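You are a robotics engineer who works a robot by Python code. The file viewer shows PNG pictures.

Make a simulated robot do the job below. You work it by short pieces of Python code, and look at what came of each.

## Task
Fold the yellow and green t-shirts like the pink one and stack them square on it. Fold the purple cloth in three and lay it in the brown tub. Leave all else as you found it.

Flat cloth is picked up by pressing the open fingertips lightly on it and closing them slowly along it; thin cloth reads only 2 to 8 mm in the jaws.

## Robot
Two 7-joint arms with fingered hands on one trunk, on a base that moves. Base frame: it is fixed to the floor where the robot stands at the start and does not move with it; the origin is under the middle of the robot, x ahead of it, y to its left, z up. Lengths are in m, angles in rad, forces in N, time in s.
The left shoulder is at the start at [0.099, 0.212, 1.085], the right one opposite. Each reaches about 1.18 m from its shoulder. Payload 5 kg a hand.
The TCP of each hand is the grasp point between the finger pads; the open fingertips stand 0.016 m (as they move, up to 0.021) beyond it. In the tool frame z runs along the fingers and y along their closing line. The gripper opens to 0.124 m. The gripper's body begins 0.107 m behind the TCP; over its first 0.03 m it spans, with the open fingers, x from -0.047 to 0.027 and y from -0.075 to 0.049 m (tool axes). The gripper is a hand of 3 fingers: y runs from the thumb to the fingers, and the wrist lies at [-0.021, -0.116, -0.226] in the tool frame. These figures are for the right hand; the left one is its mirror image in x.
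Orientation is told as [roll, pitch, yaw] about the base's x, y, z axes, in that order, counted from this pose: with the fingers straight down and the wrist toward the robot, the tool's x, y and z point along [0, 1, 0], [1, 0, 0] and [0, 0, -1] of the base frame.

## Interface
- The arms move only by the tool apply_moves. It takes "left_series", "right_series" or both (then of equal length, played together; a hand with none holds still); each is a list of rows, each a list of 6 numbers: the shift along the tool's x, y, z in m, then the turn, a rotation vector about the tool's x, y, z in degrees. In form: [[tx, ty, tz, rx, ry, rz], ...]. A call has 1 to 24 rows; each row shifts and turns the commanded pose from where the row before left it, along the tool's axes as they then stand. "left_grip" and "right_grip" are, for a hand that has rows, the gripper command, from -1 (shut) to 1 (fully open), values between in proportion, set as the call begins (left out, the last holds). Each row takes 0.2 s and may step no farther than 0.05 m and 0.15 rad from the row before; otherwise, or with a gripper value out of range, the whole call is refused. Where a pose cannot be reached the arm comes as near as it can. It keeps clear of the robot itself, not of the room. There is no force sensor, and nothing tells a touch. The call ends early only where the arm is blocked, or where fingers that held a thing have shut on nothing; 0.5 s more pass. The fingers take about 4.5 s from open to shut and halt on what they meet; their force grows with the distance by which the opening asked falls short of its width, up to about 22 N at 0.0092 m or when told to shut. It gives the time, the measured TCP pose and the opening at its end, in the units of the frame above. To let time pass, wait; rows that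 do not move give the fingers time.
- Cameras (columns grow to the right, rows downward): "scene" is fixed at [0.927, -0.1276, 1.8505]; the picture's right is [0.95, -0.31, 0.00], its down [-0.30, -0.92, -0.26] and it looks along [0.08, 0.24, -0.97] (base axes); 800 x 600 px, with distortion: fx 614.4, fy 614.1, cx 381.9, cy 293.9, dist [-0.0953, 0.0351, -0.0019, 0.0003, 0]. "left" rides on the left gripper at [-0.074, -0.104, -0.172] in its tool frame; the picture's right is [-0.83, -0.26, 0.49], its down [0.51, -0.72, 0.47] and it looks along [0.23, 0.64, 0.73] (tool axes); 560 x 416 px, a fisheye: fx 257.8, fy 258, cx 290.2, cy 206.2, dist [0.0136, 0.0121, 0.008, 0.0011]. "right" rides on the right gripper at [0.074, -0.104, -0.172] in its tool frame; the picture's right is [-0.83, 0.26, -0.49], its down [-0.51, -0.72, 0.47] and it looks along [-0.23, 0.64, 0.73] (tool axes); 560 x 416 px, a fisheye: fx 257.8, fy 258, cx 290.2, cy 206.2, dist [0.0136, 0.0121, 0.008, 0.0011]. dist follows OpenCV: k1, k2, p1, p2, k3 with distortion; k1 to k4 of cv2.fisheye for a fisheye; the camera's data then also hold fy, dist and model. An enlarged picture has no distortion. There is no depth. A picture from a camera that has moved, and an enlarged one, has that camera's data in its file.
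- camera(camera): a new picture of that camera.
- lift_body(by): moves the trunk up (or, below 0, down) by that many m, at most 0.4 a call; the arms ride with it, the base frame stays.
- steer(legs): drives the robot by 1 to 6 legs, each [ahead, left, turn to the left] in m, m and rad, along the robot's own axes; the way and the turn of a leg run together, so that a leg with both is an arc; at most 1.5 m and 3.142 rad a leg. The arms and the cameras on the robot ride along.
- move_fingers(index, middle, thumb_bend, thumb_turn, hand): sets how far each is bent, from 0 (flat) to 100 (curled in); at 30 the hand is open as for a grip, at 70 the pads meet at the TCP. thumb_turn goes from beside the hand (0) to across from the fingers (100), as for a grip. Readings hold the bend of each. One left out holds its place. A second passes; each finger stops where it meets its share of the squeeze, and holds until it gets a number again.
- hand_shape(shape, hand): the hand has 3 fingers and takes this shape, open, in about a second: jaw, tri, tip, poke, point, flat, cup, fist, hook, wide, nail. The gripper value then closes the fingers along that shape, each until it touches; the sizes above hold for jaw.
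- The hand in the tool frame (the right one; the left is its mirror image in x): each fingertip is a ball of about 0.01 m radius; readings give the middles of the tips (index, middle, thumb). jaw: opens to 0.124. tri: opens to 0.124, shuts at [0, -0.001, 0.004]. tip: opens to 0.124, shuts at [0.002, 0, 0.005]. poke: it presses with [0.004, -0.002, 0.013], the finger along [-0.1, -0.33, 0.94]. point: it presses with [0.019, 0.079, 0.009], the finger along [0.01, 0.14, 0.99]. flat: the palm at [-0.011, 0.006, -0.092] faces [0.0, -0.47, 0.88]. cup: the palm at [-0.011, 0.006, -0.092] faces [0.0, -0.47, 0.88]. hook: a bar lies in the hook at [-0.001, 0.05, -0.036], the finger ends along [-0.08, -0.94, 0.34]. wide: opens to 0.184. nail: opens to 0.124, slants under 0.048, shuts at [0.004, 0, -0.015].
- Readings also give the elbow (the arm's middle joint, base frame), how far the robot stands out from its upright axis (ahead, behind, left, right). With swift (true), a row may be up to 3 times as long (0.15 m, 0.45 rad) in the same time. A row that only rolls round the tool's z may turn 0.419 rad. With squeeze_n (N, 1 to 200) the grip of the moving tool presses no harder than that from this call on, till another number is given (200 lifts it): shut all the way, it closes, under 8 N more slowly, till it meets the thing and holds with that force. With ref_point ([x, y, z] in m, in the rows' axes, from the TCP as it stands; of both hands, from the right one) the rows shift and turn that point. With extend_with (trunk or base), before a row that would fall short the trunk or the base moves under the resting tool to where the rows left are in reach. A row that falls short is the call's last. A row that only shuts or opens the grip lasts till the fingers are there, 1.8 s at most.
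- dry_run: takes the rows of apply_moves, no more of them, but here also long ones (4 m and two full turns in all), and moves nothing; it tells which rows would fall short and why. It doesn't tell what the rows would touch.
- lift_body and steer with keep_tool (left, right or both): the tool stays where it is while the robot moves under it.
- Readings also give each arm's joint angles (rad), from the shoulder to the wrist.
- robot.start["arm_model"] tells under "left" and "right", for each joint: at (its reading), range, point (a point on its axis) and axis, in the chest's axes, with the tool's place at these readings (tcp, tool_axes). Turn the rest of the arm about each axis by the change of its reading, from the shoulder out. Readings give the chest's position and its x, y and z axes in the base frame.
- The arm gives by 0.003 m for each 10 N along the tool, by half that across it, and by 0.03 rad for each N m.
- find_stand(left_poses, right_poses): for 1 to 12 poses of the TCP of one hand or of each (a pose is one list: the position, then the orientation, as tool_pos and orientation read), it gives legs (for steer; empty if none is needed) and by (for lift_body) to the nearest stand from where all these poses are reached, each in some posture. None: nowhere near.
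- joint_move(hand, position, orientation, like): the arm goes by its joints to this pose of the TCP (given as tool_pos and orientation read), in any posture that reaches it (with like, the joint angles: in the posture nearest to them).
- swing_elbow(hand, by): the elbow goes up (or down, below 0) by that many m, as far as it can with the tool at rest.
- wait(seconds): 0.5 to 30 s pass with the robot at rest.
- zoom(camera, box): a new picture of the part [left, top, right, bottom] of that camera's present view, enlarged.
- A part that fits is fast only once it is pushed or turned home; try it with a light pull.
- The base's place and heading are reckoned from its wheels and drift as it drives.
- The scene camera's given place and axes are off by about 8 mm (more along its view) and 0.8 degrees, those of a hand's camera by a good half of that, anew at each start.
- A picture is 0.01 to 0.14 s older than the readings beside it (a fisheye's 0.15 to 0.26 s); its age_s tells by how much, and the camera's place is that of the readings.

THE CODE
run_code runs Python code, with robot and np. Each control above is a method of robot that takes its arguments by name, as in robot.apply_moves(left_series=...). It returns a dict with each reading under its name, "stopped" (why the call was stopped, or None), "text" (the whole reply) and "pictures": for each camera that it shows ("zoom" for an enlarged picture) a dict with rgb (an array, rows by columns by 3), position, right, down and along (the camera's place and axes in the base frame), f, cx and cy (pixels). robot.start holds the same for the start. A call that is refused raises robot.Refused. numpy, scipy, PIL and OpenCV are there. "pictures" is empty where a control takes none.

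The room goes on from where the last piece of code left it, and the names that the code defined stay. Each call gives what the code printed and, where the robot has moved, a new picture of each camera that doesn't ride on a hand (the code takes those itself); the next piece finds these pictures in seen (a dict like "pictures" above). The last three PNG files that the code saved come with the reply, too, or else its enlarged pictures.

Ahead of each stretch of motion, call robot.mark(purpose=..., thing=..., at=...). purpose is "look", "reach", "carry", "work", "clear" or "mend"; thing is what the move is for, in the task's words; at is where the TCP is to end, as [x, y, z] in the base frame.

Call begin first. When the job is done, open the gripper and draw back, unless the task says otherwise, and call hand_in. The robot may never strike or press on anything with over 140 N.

Request:
begin()

```text
The code runs in /workdir/runs/start0.
t: 0.0
left_tool_pos: [0.5894, 0.3239, 0.9419]
left_orientation: [0.005, 0.003, 0.005]
left_gripper_width: 0.1236
left_shape: jaw
left_bend: [30.0, 30.0, 30.0, 97.0]
left_fingertips: [[-0.0087, 0.0703, 0.0041], [0.0161, 0.0709, 0.005], [-0.0002, -0.0715, 0.0026]]
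left_joint angles: [1.215, 1.084, -0.164, 2.389, 1.068, -1.78, 0.792]
left_elbow: [0.2549, 0.6321, 0.913]
right_tool_pos: [0.7087, -0.2422, 0.9517]
right_orientation: [-0.002, 0.004, -0.002]
right_gripper_width: 0.1236
right_shape: jaw
right_bend: [30.0, 30.0, 30.0, 97.0]
right_fingertips: [[0.009, 0.0707, 0.0037], [-0.0158, 0.0722, 0.0049], [0.0001, -0.0715, 0.0022]]
right_joint angles: [1.721, 0.955, -0.756, 2.142, -2.15, 1.695, -2.248]
right_elbow: [0.374, -0.5881, 0.9708]
trunk travel left (down, up): [-0.274, 0.29]
robot x, y, heading: [0.0008, -0.0008, 0.001]
stands out: [0.8, 0.3, 0.73, 0.68]
chest position: [0.083, 0.0, 1.097]
chest axes: [[0.8068, 0.0, -0.5908], [0.0, 1.0, 0.0], [0.5908, 0.0, 0.8068]]
at 0 s; pictures: scene
```

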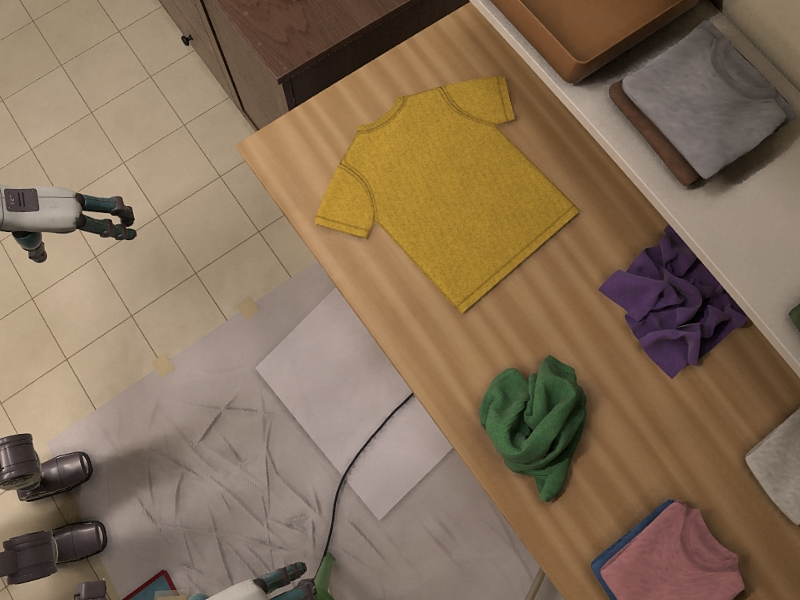

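```python
import numpy as np, cv2, json
from PIL import Image
print({k:(v if k not in('pictures','text') else None) for k,v in robot.start.items()})
for c in ['left','right']:
    r=robot.camera(camera=c)
    p=r['pictures'][c]
    print({k:v for k,v in p.items() if k!='rgb'})
    Image.fromarray(p['rgb']).save(c+'.png')
r=robot.camera(camera='scene')
p=r['pictures']['scene']; print({k:v for k,v in p.items() if k!='rgb'})
S0=p
Image.fromarray(p['rgb']).resize((1600,1200),Image.LANCZOS).save('scene.png')
```

```text
{'stopped': None, 'text': None, 't': 0.0, 'left_tool_pos': [0.5894, 0.3239, 0.9419], 'left_orientation': [0.005, 0.003, 0.005], 'left_gripper_width': 0.1236, 'left_shape': 'jaw', 'left_bend': [30.0, 30.0, 30.0, 97.0], 'left_fingertips': [[-0.0087, 0.0703, 0.0041], [0.0161, 0.0709, 0.005], [-0.0002, -0.0715, 0.0026]], 'left_joint angles': [1.215, 1.084, -0.164, 2.389, 1.068, -1.78, 0.792], 'left_elbow': [0.2549, 0.6321, 0.913], 'right_tool_pos': [0.7087, -0.2422, 0.9517], 'right_orientation': [-0.002, 0.004, -0.002], 'right_gripper_width': 0.1236, 'right_shape': 'jaw', 'right_bend': [30.0, 30.0, 30.0, 97.0], 'right_fingertips': [[0.009, 0.0707, 0.0037], [-0.0158, 0.0722, 0.0049], [0.0001, -0.0715, 0.0022]], 'right_joint angles': [1.721, 0.955, -0.756, 2.142, -2.15, 1.695, -2.248], 'right_elbow': [0.374, -0.5881, 0.9708], 'trunk travel left (down, up)': [-0.274, 0.29], 'robot x, y, heading': [0.0008, -0.0008, 0.001], 'stands out': [0.8, 0.3, 0.73, 0.68], 'chest position': [0.083, 0.0, 1.097], 'chest axes': [[0.8068, 0.0, -0.5908], [0.0, 1.0, 0.0], [0.5908, 0.0, 0.8068]], 'pictures': None, 'arm_model': {'left': {'at': [1.21423, 1.08367, -0.16406, 2.38953, 1.06797, -1.78024, 0.79203], 'range': [[-1.15192, 2.96706], [-0.40143, 2.56563], [-2.56563, 2.56563], [0.03491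, 2.51327], [-2.86234, 2.86234], [-2.00713, 2.00713], [-3.00197, 3.00197]], 'point': [[0.02, 0.1279, 0.0], [0.02, 0.2117, 0.0], [0.0829, 0.3386, -0.0235], [0.2471, 0.6317, -0.0468], [0.2714, 0.5528, 0.0734], [0.2736, 0.3434, 0.2885], [0.3262, 0.3438, 0.2724]], 'axis': [[0.0, -1.0, 0.0], [0.3491, 0.0, 0.9371], [-0.4386, -0.8837, 0.1634], [0.76, -0.4618, -0.4573], [-0.0073, 0.6975, -0.7165], [-0.2033, -0.7026, -0.6819], [-0.9562, -0.0075, 0.2927]], 'slides': [False, False, False, False, False, False, False], 'tcp': [0.5, 0.3239, 0.174], 'tool_axes': [[-0.0072, 1.0, 0.0019], [0.8092, 0.0047, 0.5875], [0.5875, 0.0058, -0.8092]]}, 'right': {'at': [1.72124, 0.95417, -0.75555, 2.141, -2.15025, 1.69489, -2.24729], 'range': [[-1.15192, 2.96706], [-0.40143, 2.56563], [-2.56563, 2.56563], [0.03491, 2.51327], [-2.86234, 2.86234], [-2.00713, 2.00713], [-3.00197, 3.00197]], 'point': [[0.02, -0.128, 0.0], [0.02, -0.2117, 0.0], [0.1021, -0.3288, 0.0124], [0.3094, -0.5878, 0.0703], [0.3445, -0.4954, 0.1775], [0.3641, -0.2629, 0.3666], [0.4167, -0.2631, 0.3505]], 'axis': [[0.0, -1.0, 0.0], [0.1499, 0.0, -0.9887], [0.5717, -0.8159, 0.0867], [-0.6899, -0.4209, 0.5889], [0.0651, 0.7742, 0.6296], [-0.2255, 0.6261, -0.7465], [0.9565, -0.0032, -0.2916]], 'slides': [False, False, False, False, False, False, False], 'tcp': [0.5905, -0.2424, 0.2523], 'tool_axes': [[0.003, 1.0, -0.0009], [0.8085, -0.0019, 0.5885], [0.5884, -0.0026, -0.8085]]}}}
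{'position': array([0.487 , 0.2497, 1.1145]), 'right': array([-0.26  , -0.8284, -0.4961]), 'down': array([-0.726 ,  0.5065, -0.4652]), 'along': array([ 0.6366,  0.2393, -0.7331]), 'f': 257.8, 'cx': 290.2, 'cy': 206.2, 'fy': 258.0, 'dist': array([0.0136, 0.0121, 0.008 , 0.0011]), 'model': 'fisheye', 'age_s': 0.205}
{'position': array([ 0.6056, -0.1681,  1.1232]), 'right': array([ 0.2616, -0.8295,  0.4935]), 'down': array([-0.7239, -0.5068, -0.4681]), 'along': array([ 0.6384, -0.2348, -0.7331]), 'f': 257.8, 'cx': 290.2, 'cy': 206.2, 'fy': 258.0, 'dist': array([0.0136, 0.0121, 0.008 , 0.0011]), 'model': 'fisheye', 'age_s': 0.179}
{'position': array([ 0.927 , -0.1276,  1.8505]), 'right': array([ 0.9508, -0.3099,  0.    ]), 'down': array([-0.2995, -0.919 , -0.2565]), 'along': array([ 0.0795,  0.2438, -0.9666]), 'f': 614.4, 'cx': 381.9, 'cy': 293.9, 'fy': 614.1, 'dist': array([-0.0953,  0.0351, -0.0019,  0.0003,  0.    ]), 'model': 'radial', 'age_s': 0.071}
at 0 s; pictures: left.png, right.png, scene.png
```

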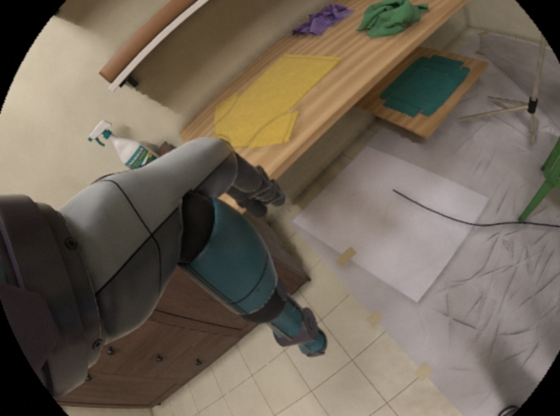

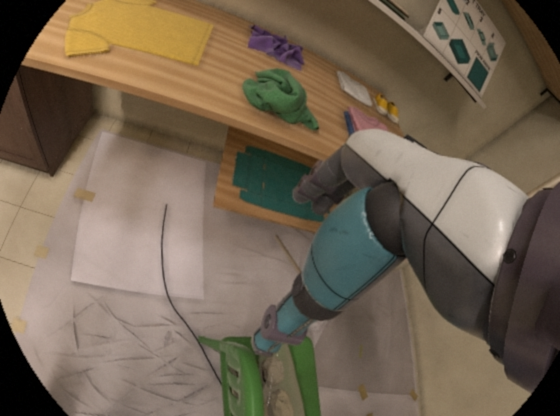

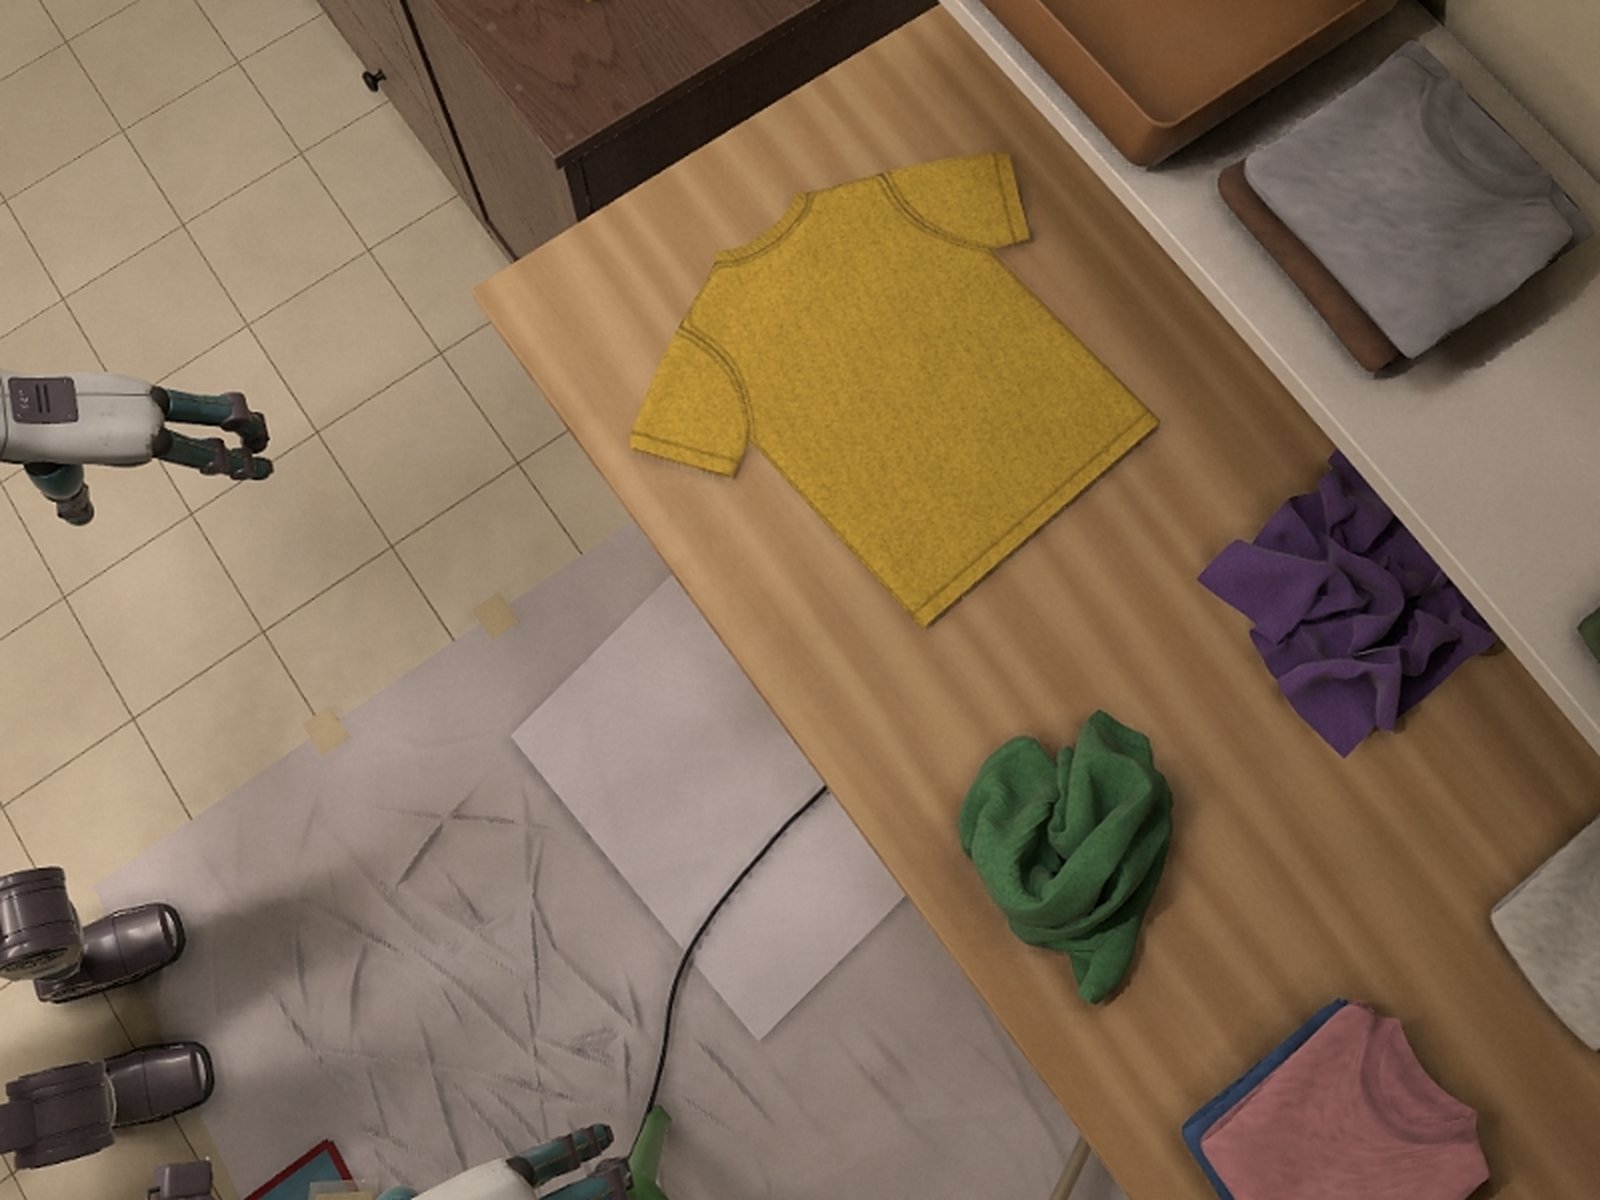

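```python
def zoom(cam,box,name):
    r=robot.zoom(camera=cam,box=box); p=r['pictures']['zoom']
    Image.fromarray(p['rgb']).save(name+'.png'); print(name,p['rgb'].shape,{k:v for k,v in p.items() if k!='rgb'})
    return p
Zp=zoom('scene',[570,450,770,600],'zpink')
Zpo=zoom('right',[410,0,520,110],'zposter')
Zr=zoom('right',[200,20,420,240],'zr')
```

```text
zpink (602, 800, 3) {'position': array([ 0.927 , -0.1276,  1.8505]), 'right': array([ 0.9508, -0.3099,  0.    ]), 'down': array([-0.2995, -0.919 , -0.2565]), 'along': array([ 0.0795,  0.2438, -0.9666]), 'f': 2238.6, 'cx': -693.9, 'cy': -578.9, 'age_s': 0.071}
zposter (560, 560, 3) {'position': array([ 0.6056, -0.1681,  1.1232]), 'right': array([ 0.2616, -0.8295,  0.4935]), 'down': array([-0.7239, -0.5068, -0.4681]), 'along': array([ 0.6384, -0.2348, -0.7331]), 'f': 324.8, 'cx': -136.8, 'cy': 696.5, 'age_s': 0.179}
zr (560, 560, 3) {'position': array([ 0.6056, -0.1681,  1.1232]), 'right': array([ 0.2616, -0.8295,  0.4935]), 'down': array([-0.7239, -0.5068, -0.4681]), 'along': array([ 0.6384, -0.2348, -0.7331]), 'f': 505.6, 'cx': 222.3, 'cy': 485.5, 'age_s': 0.179}
at 0 s; pictures: zpink.png, zposter.png, zr.png
```

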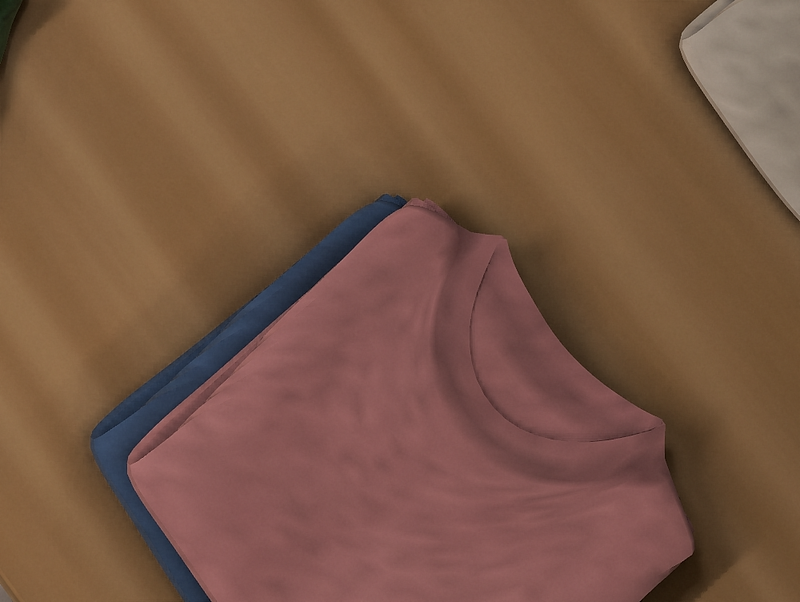

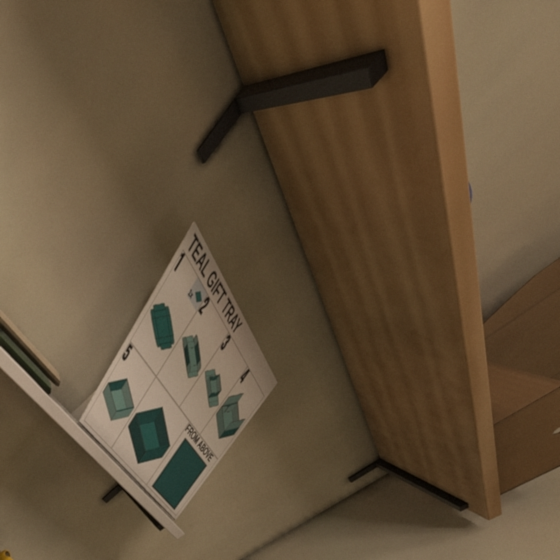

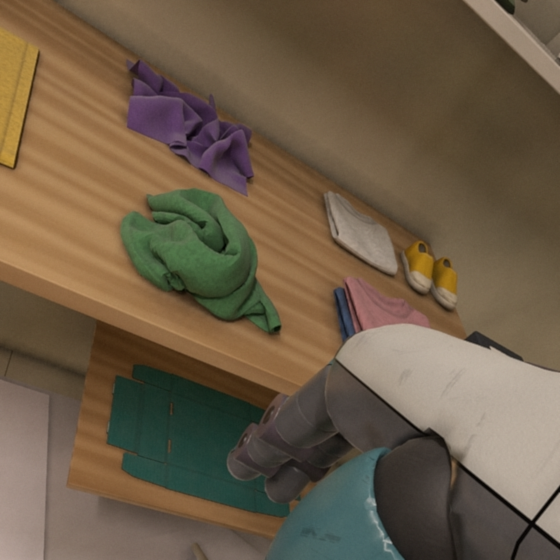

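```python
from scipy.spatial.transform import Rotation as Rot
def Kof(p): return np.array([[p['f'],0,p['cx']],[0,p.get('fy',p['f']),p['cy']],[0,0,1.]])
def Rof(p): return np.array([p['right'],p['down'],p['along']])
def ray(p,uv):
    uv=np.array(uv,float).reshape(-1,1,2); K=Kof(p)
    m=p.get('model')
    if m=='fisheye': n=cv2.fisheye.undistortPoints(uv,K,np.array(p['dist'],float))
    elif m=='radial': n=cv2.undistortPointsIter(uv,K,np.array(p['dist'],float),None,None,(3,50,1e-9))
    else: n=(uv-K[:2,2])/np.array([K[0,0],K[1,1]])
    n=n.reshape(-1,2); d=np.c_[n,np.ones(len(n))]@Rof(p)
    return d/np.linalg.norm(d,axis=1,keepdims=True)
def proj(p,X):
    X=np.array(X,float).reshape(-1,3); c=(X-p['position'])@Rof(p).T; K=Kof(p); m=p.get('model')
    if m=='fisheye':
        r=np.hypot(c[:,0],c[:,1]); th=np.arctan2(r,c[:,2]); k=p['dist']
        td=th*(1+k[0]*th**2+k[1]*th**4+k[2]*th**6+k[3]*th**8); s=td/np.maximum(r,1e-9)
        x,y=c[:,0]*s,c[:,1]*s
    else:
        x,y=c[:,0]/c[:,2],c[:,1]/c[:,2]
        if m=='radial':
            k1,k2,p1,p2,k3=p['dist']; r2=x*x+y*y; g=1+k1*r2+k2*r2**2+k3*r2**3
            x,y=x*g+2*p1*x*y+p2*(r2+2*x*x), y*g+p1*(r2+2*y*y)+2*p2*x*y
    return np.c_[K[0,0]*x+K[0,2],K[1,1]*y+K[1,2]]
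def onz(p,uv,z):
    d=ray(p,uv); t=(z-p['position'][2])/d[:,2]; return p['position']+d*t[:,None]
def tri(*obs):
    A=np.zeros((3,3));b=np.zeros(3);L=[]
    for p,uv in obs:
        d=ray(p,uv)[0]; M=np.eye(3)-np.outer(d,d); A+=M;b+=M@p['position'];L.append((M,p['position']))
    X=np.linalg.solve(A,b); return X,[round(float(np.linalg.norm(M@(X-o))),4) for M,o in L]
L0=robot.camera(camera='left')['pictures']['left']; R0=robot.camera(camera='right')['pictures']['right']
Zl=zoom('left',[200,30,360,170],'zl')
Zr2=zoom('right',[50,0,230,110],'zr2')
Zs=zoom('scene',[300,60,640,315],'zs')
```

```text
zl (560, 560, 3) {'position': array([0.487 , 0.2497, 1.1145]), 'right': array([-0.26  , -0.8284, -0.4961]), 'down': array([-0.726 ,  0.5065, -0.4652]), 'along': array([ 0.6366,  0.2393, -0.7331]), 'f': 739.0, 'cx': 318.2, 'cy': 642.6, 'age_s': 0.205}
zr2 (560, 560, 3) {'position': array([ 0.6056, -0.1681,  1.1232]), 'right': array([ 0.2616, -0.8295,  0.4935]), 'down': array([-0.7239, -0.5068, -0.4681]), 'along': array([ 0.6384, -0.2348, -0.7331]), 'f': 295.4, 'cx': 633.3, 'cy': 633.3, 'age_s': 0.179}
zs (602, 800, 3) {'position': array([ 0.927 , -0.1276,  1.8505]), 'right': array([ 0.9508, -0.3099,  0.    ]), 'down': array([-0.2995, -0.919 , -0.2565]), 'along': array([ 0.0795,  0.2438, -0.9666]), 'f': 1412.0, 'cx': 190.8, 'cy': 551.7, 'age_s': 0.071}
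at 0 s; pictures: zl.png, zr2.png, zs.png
```

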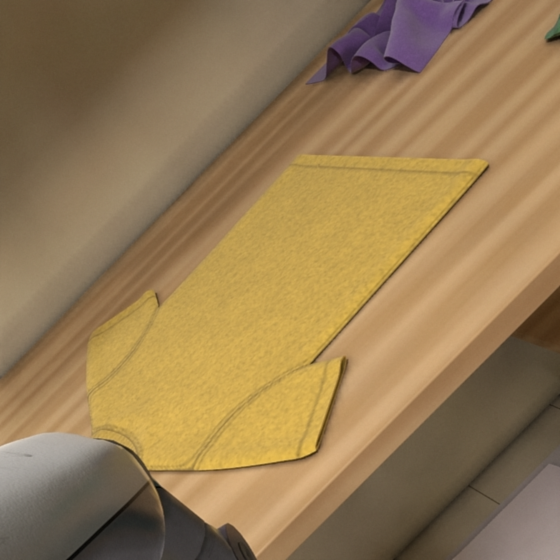

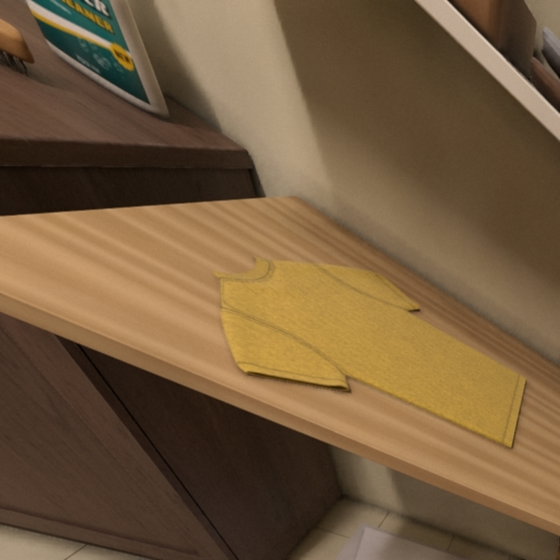

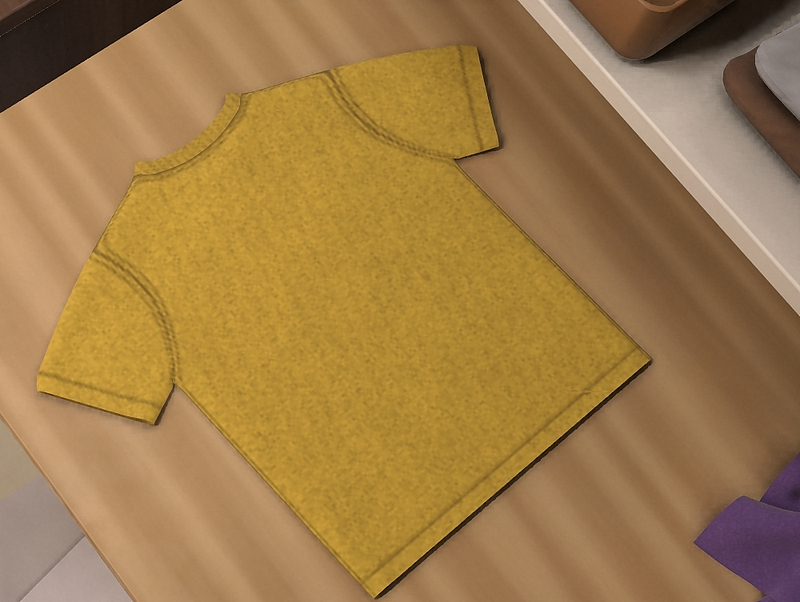

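```python
pts={'hem_near':((375,596),(488,163),(511,446)),'hem_far':((651,359),(298,155),(526,377)),
'sl_near_top':((37,389),(316,451),(246,372)),'sl_near_low':((155,423),(345,357),(348,387)),'sl_far_low':((498,147),(155,291),(418,308))}
for k,(a,b,c) in pts.items():
    print(k,tri((Zs,a),(Zl,b),(Zr2,c)),tri((Zs,a),(Zl,b))[0],tri((Zs,a),(Zr2,c))[0],tri((Zl,b),(Zr2,c))[0])
def ortho(p,z,x0,x1,y0,y1,s=1000,grid=0.05,name=None):
    # picture: up=+x, left=+y
    H=int(round((x1-x0)*s));W=int(round((y1-y0)*s))
    xs=x1-(np.arange(H)+.5)/s; ys=y1-(np.arange(W)+.5)/s
    X,Y=np.meshgrid(xs,ys,indexing='ij')
    uv=proj(p,np.c_[X.ravel(),Y.ravel(),np.full(X.size,z)]).reshape(H,W,2).astype(np.float32)
    im=cv2.remap(p['rgb'],uv[...,0],uv[...,1],cv2.INTER_CUBIC).copy()
    if grid:
        ov=im.copy()
        for x in np.arange(np.ceil(x0/grid)*grid,x1,grid):
            r=int((x1-x)*s); cv2.line(ov,(0,r),(W,r),(255,255,255),1)
        for y in np.arange(np.ceil(y0/grid)*grid,y1,grid):
            c=int((y1-y)*s); cv2.line(ov,(c,0),(c,H),(255,255,255),1)
        im=cv2.addWeighted(ov,.25,im,.75,0)
        for x in np.arange(np.ceil(x0/grid)*grid,x1,grid):
            cv2.putText(im,'%.2f'%x,(0,int((x1-x)*s)-2),0,.4,(0,255,255),1)
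        for y in np.arange(np.ceil(y0/grid)*grid,y1,grid):
            cv2.putText(im,'%.2f'%y,(int((y1-y)*s)+2,12),0,.4,(0,255,255),1)
    if name: Image.fromarray(im).save(name+'.png')
    return im
```

```text
hem_near (array([1.14493667, 0.06885646, 0.77167105]), [0.0043, 0.005, 0.0027]) [1.14385556 0.06992463 0.7709277 ] [1.14095644 0.06468616 0.7764515 ] [1.15597303 0.07115775 0.76661339]
hem_far (array([1.42780578, 0.18688939, 0.76782378]), [0.0027, 0.0024, 0.0003]) [1.42802907 0.18677278 0.76760712] [1.42625626 0.18512325 0.76864185] [1.43162978 0.18883681 0.76680949]
sl_near_top (array([0.94302904, 0.30943532, 0.77453861]), [0.005, 0.0024, 0.0059]) [0.93891129 0.31027259 0.780115  ] [0.94257116 0.30904622 0.7730746 ] [0.95140039 0.31163074 0.76864891]
sl_near_low (array([1.02395328, 0.2549263 , 0.77542429]), [0.0027, 0.0029, 0.0035]) [1.02152138 0.2559786  0.77722429] [1.02249019 0.2519626  0.77725086] [1.03180434 0.25771456 0.77093198]
sl_far_low (array([1.3775405 , 0.40560375, 0.76782244]), [0.0006, 0.002, 0.0025]) [1.37741367 0.4047799  0.76985412] [1.37933585 0.40780091 0.76443242] [1.37380487 0.40421019 0.76918087]
at 0 s; pictures: none, as the robot has not moved
```

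```python
ortho(S0,0.768,0.7,1.8,-0.8,0.8,s=900,grid=0.1,name='o1')
ortho(R0,0.768,0.7,1.9,-1.2,0.8,s=700,grid=0.1,name='o2')
ortho(R0,0.0,-0.4,1.9,-1.4,1.0,s=500,grid=0.2,name='o3')
print(onz(S0,[(237,146),(468,4),(563,600),(414,392)],0.765))
```

```text
[[ 0.83792012  0.52174567  0.765     ]
 [ 1.38978143  0.69850673  0.765     ]
 [ 1.13880942 -0.44773103  0.765     ]
 [ 1.01458913 -0.04118639  0.765     ]]
at 0 s; pictures: o1.png, o2.png, o3.png
```

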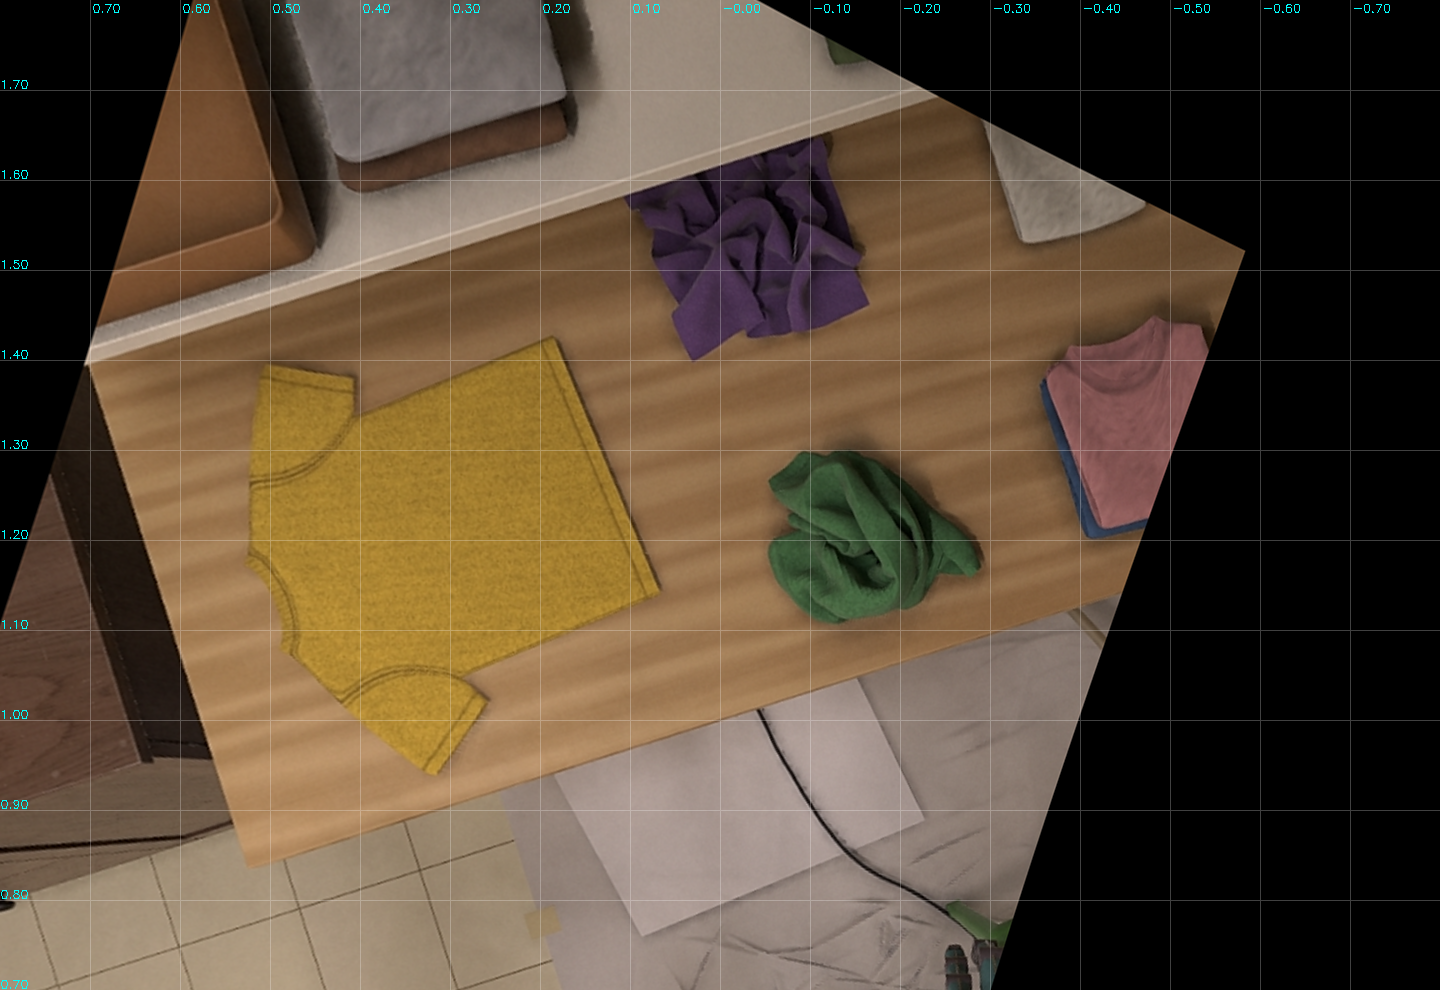

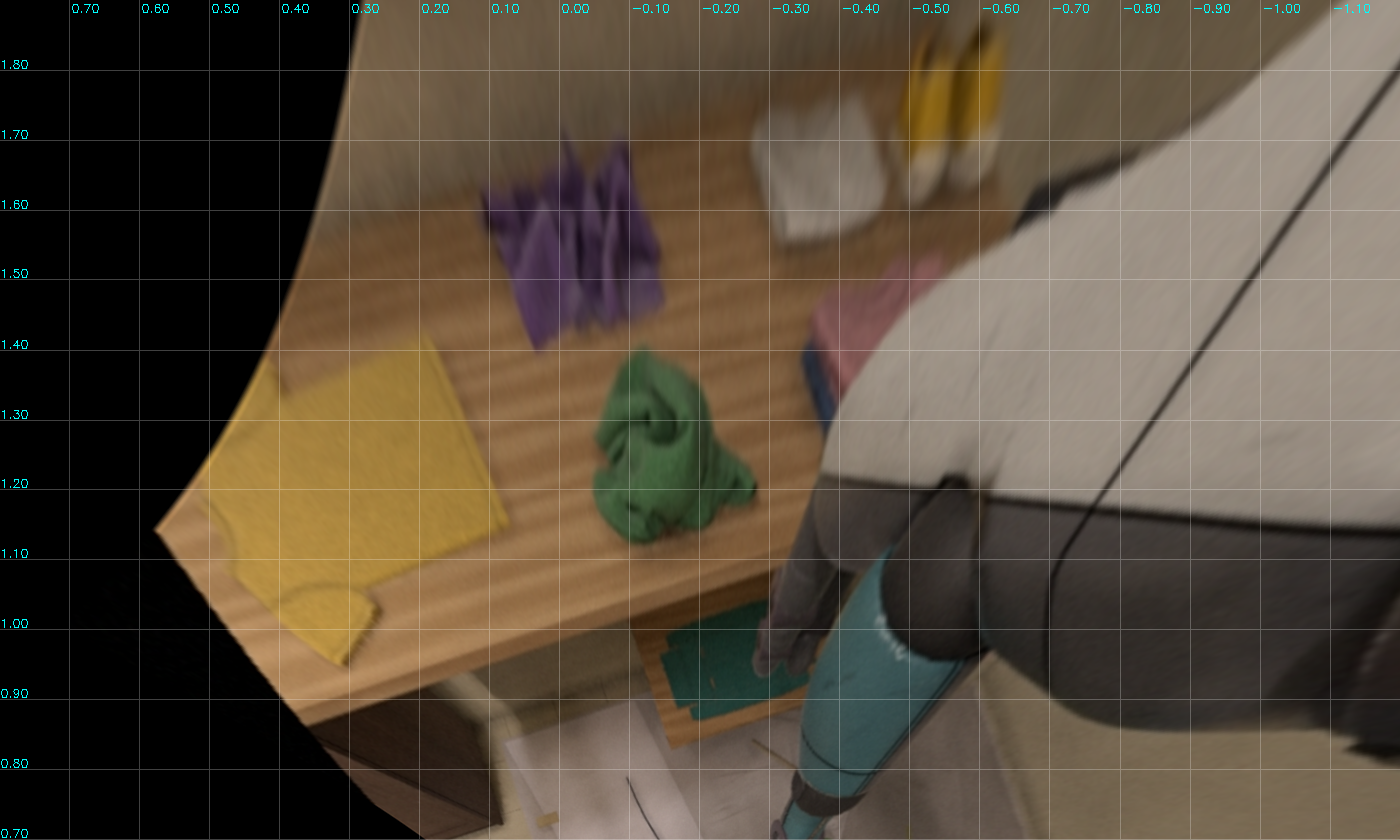

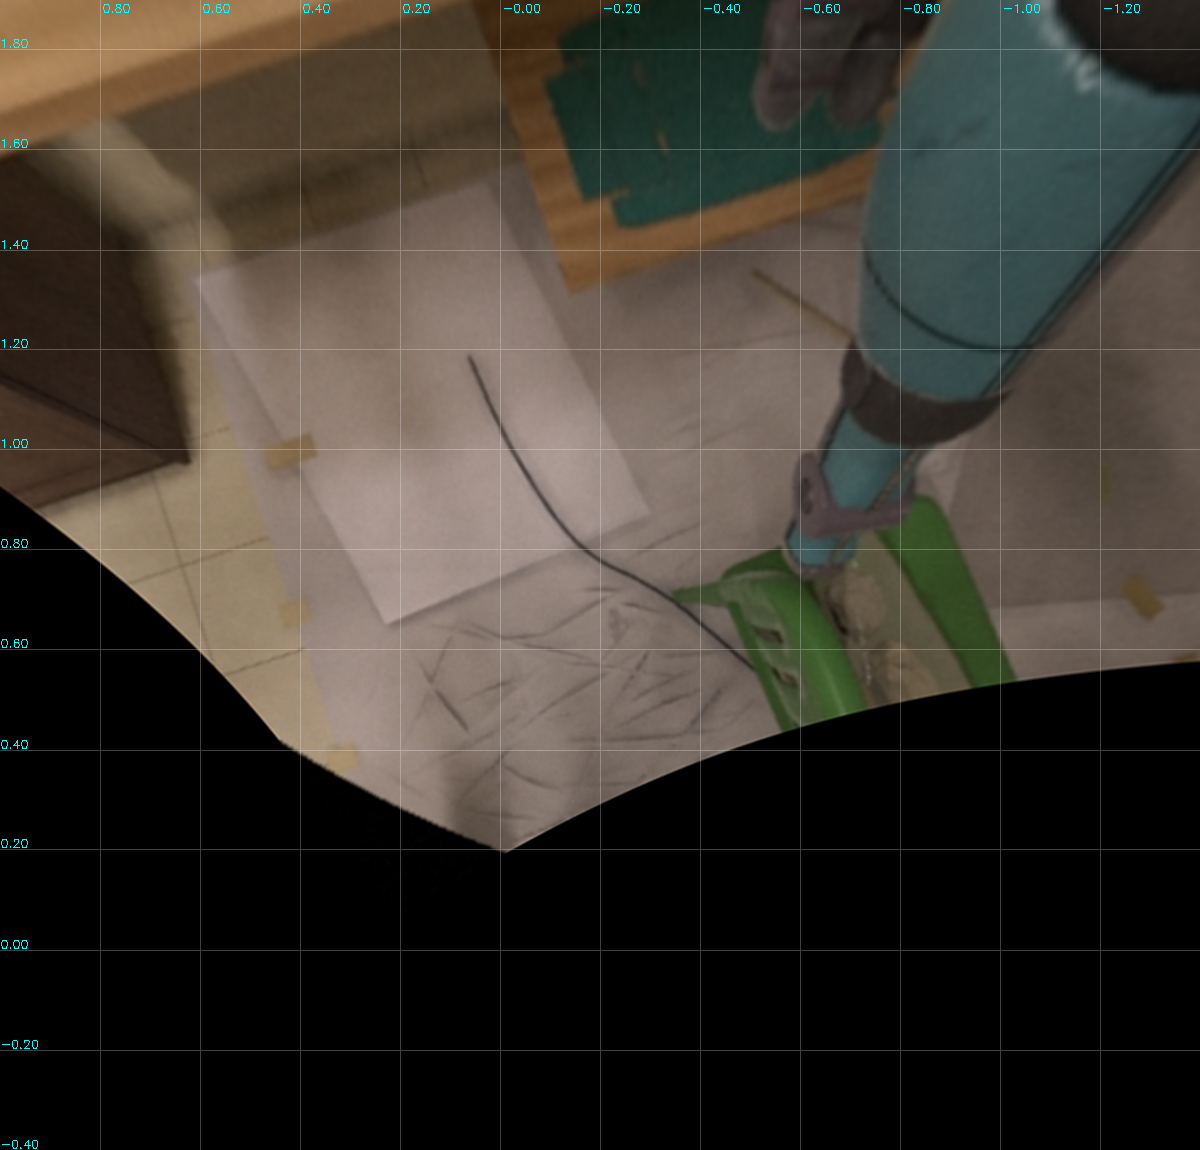

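```python
Za=zoom('scene',[0,400,400,600],'za')
Zb=zoom('left',[380,0,560,240],'zb')
Zc=zoom('right',[170,230,400,416],'zc')
```

```text
za (602, 800, 3) {'position': array([ 0.927 , -0.1276,  1.8505]), 'right': array([ 0.9508, -0.3099,  0.    ]), 'down': array([-0.2995, -0.919 , -0.2565]), 'along': array([ 0.0795,  0.2438, -0.9666]), 'f': 1165.9, 'cx': 764.8, 'cy': -36.3, 'age_s': 0.071}
zb (560, 560, 3) {'position': array([0.487 , 0.2497, 1.1145]), 'right': array([-0.26  , -0.8284, -0.4961]), 'down': array([-0.726 ,  0.5065, -0.4652]), 'along': array([ 0.6366,  0.2393, -0.7331]), 'f': 238.8, 'cx': 47.8, 'cy': 511.8, 'age_s': 0.205}
zc (560, 560, 3) {'position': array([ 0.6056, -0.1681,  1.1232]), 'right': array([ 0.2616, -0.8295,  0.4935]), 'down': array([-0.7239, -0.5068, -0.4681]), 'along': array([ 0.6384, -0.2348, -0.7331]), 'f': 456.5, 'cx': 294.6, 'cy': 1.8, 'age_s': 0.179}
at 0 s; pictures: za.png, zb.png, zc.png
```

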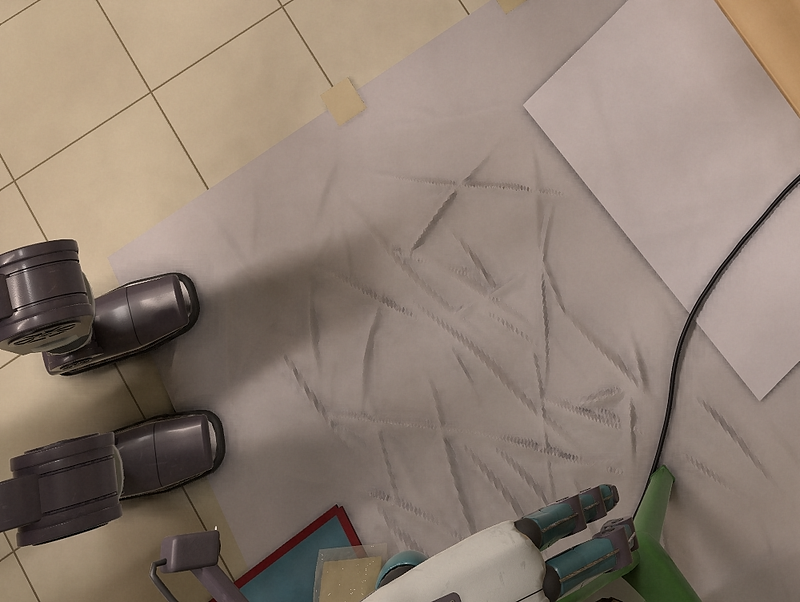

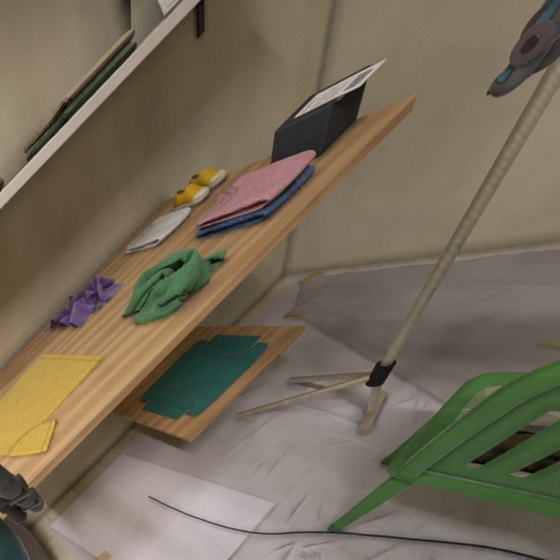

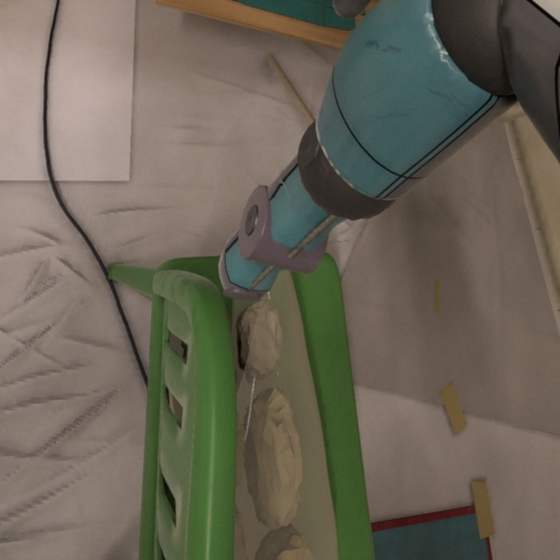

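```python
Zt=zoom('scene',[460,0,800,220],'zt')
Zpu=zoom('scene',[570,215,790,385],'zpu')
Zg=zoom('scene',[430,345,650,510],'zg')
```

```text
zt (602, 800, 3) {'position': array([ 0.927 , -0.1276,  1.8505]), 'right': array([ 0.9508, -0.3099,  0.    ]), 'down': array([-0.2995, -0.919 , -0.2565]), 'along': array([ 0.0795,  0.2438, -0.9666]), 'f': 1359.0, 'cx': -173.3, 'cy': 723.9, 'age_s': 0.071}
zpu (602, 800, 3) {'position': array([ 0.927 , -0.1276,  1.8505]), 'right': array([ 0.9508, -0.3099,  0.    ]), 'down': array([-0.2995, -0.919 , -0.2565]), 'along': array([ 0.0795,  0.2438, -0.9666]), 'f': 2089.4, 'cx': -644.6, 'cy': 276.9, 'age_s': 0.071}
zg (602, 800, 3) {'position': array([ 0.927 , -0.1276,  1.8505]), 'right': array([ 0.9508, -0.3099,  0.    ]), 'down': array([-0.2995, -0.919 , -0.2565]), 'along': array([ 0.0795,  0.2438, -0.9666]), 'f': 2151.3, 'cx': -167.7, 'cy': -179.5, 'age_s': 0.071}
at 0 s; pictures: zt.png, zpu.png, zg.png
```

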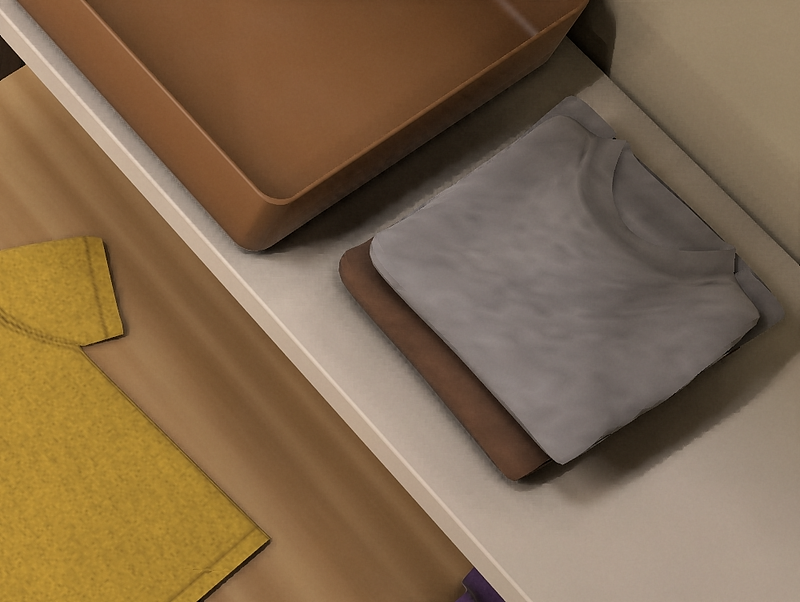

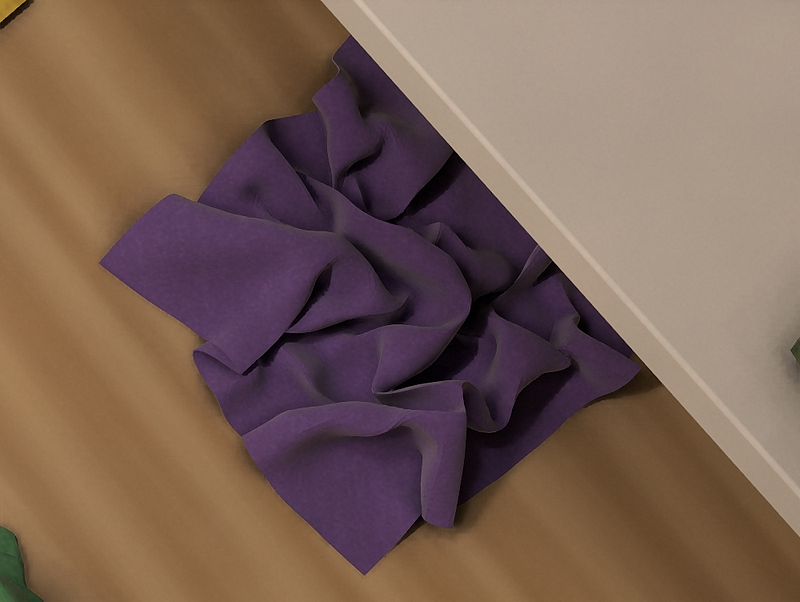

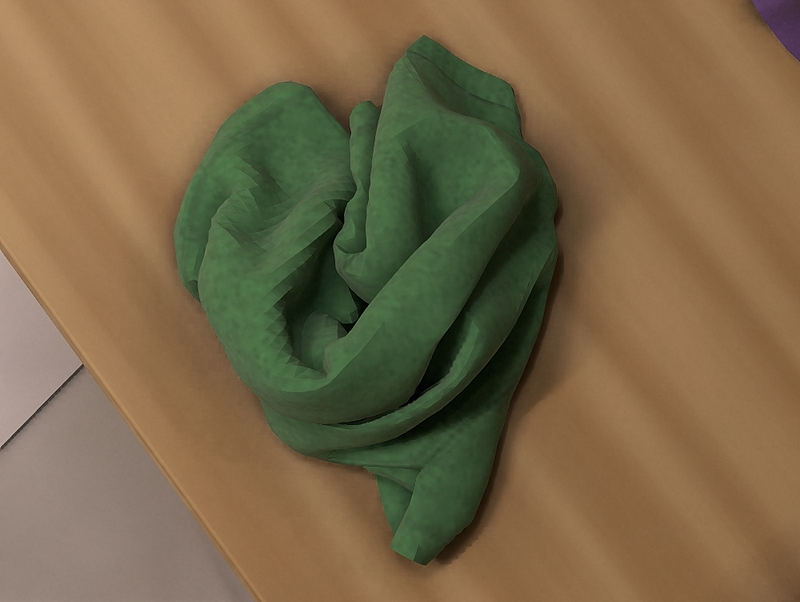

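```python
TH=0.301
RT=Rot.from_euler('z',TH).as_matrix()   # table->base
def B2T(X): return np.array(X,float)@RT
def T2B(X): return np.array(X,float)@RT.T
np.set_printoptions(precision=4,suppress=True,linewidth=160)
def plane(p,a,b):
    d=ray(p,[a,b]); n=np.cross(d[0],d[1]); n/=np.linalg.norm(n); return n,n@p['position']
def line_hit(p,uv,pl):
    d=ray(p,uv)[0]; t=(pl[1]-pl[0]@p['position'])/(pl[0]@d); return p['position']+t*d
# shelf front top edge
pl=plane(Zt,(2,5),(527,598))
print('shelf',B2T(line_hit(Zr2,(445,0),pl)),B2T(line_hit(Zr2,(559,115),pl)),B2T(line_hit(Zr,(485,0),pl)),B2T(line_hit(Zr,(559,68),pl)),B2T(line_hit(Zb,(0,193),pl)),B2T(line_hit(Zb,(180,2),pl)))
print('chair foot',B2T(onz(Zb,(333,528),0)),B2T(onz(Zc,(110,270),0)),B2T(onz(Za,(665,467),0)))
print('tripod feet',B2T(onz(Zb,[(238,413),(290,381),(365,428)],0)),B2T(onz(Zc,(273,57),0)))
print('table right corner',B2T(onz(Zb,(415,96),0.765)))
print('pink', tri((Zp,(130,462)),(Zb,(198,224)))[0], B2T(tri((Zp,(130,462)),(Zb,(198,224)))[0]))
print('pink2',B2T(tri((Zp,(420,203)),(Zr,(346,279)))[0]),tri((Zp,(420,203)),(Zr,(346,279)))[1])
print('low shelf corner',B2T(tri((Zb,(189,441)),(Zr,(68,486)))[0]))
print('redmat',B2T(onz(Za,(340,505),0)))
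print('feet',onz(Za,[(198,300),(225,440),(45,365)],0.03))
print('wall/table back',B2T(onz(Zr2,(296,197),0.765)),B2T(onz(Zr,[(140,60),(400,225)],0.765)))
Zb2=zoom('left',[440,0,560,150],'zb2')
Zb3=zoom('left',[470,100,560,260],'zb3')
Zb4=zoom('left',[80,0,240,180],'zb4')
```

```text
shelf [ 1.3373 -0.092   1.108 ] [ 1.3363 -0.2287  1.1088] [ 1.3358 -0.7028  1.1069] [ 1.3322 -0.8403  1.1116] [ 1.3367 -0.3041  1.1077] [ 1.3352 -0.8457  1.1071]
chair foot [[ 0.582  -0.5346  0.    ]] [[ 0.5695 -0.5448  0.    ]] [[ 0.5679 -0.5372  0.    ]]
tripod feet [[ 1.1469 -0.8803  0.    ]
 [ 1.0791 -1.1179  0.    ]
 [ 0.7328 -0.9525  0.    ]] [[ 1.1338 -0.8995  0.    ]]
table right corner [[ 0.98   -1.0652  0.765 ]]
pink [ 1.2364 -0.3382  0.8376] [ 1.0805 -0.6895  0.8376]
pink2 [ 1.2073 -0.7431  0.7997] [0.006, 0.006]
low shelf corner [ 1.0773 -0.4901  0.2316]
redmat [[ 0.1513 -0.3054  0.    ]]
feet [[ 0.1063  0.0987  0.03  ]
 [ 0.1062 -0.1075  0.03  ]
 [-0.1267  0.0774  0.03  ]]
wall/table back [[1.5812 0.2384 0.765 ]] [[ 1.594  -0.3787  0.765 ]
 [ 1.6252 -0.9929  0.765 ]]
zb2 (560, 560, 3) {'position': array([0.487 , 0.2497, 1.1145]), 'right': array([-0.26  , -0.8284, -0.4961]), 'down': array([-0.726 ,  0.5065, -0.4652]), 'along': array([ 0.6366,  0.2393, -0.7331]), 'f': 295.3, 'cx': -73.5, 'cy': 633.2, 'age_s': 0.205}
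zb3 (560, 560, 3) {'position': array([0.487 , 0.2497, 1.1145]), 'right': array([-0.26  , -0.8284, -0.4961]), 'down': array([-0.726 ,  0.5065, -0.4652]), 'along': array([ 0.6366,  0.2393, -0.7331]), 'f': 559.8, 'cx': -433.7, 'cy': 378.6, 'age_s': 0.205}
zb4 (560, 560, 3) {'position': array([0.487 , 0.2497, 1.1145]), 'right': array([-0.26  , -0.8284, -0.4961]), 'down': array([-0.726 ,  0.5065, -0.4652]), 'along': array([ 0.6366,  0.2393, -0.7331]), 'f': 453.6, 'cx': 634.2, 'cy': 606.7, 'age_s': 0.205}
at 0 s; pictures: zb2.png, zb3.png, zb4.png
```

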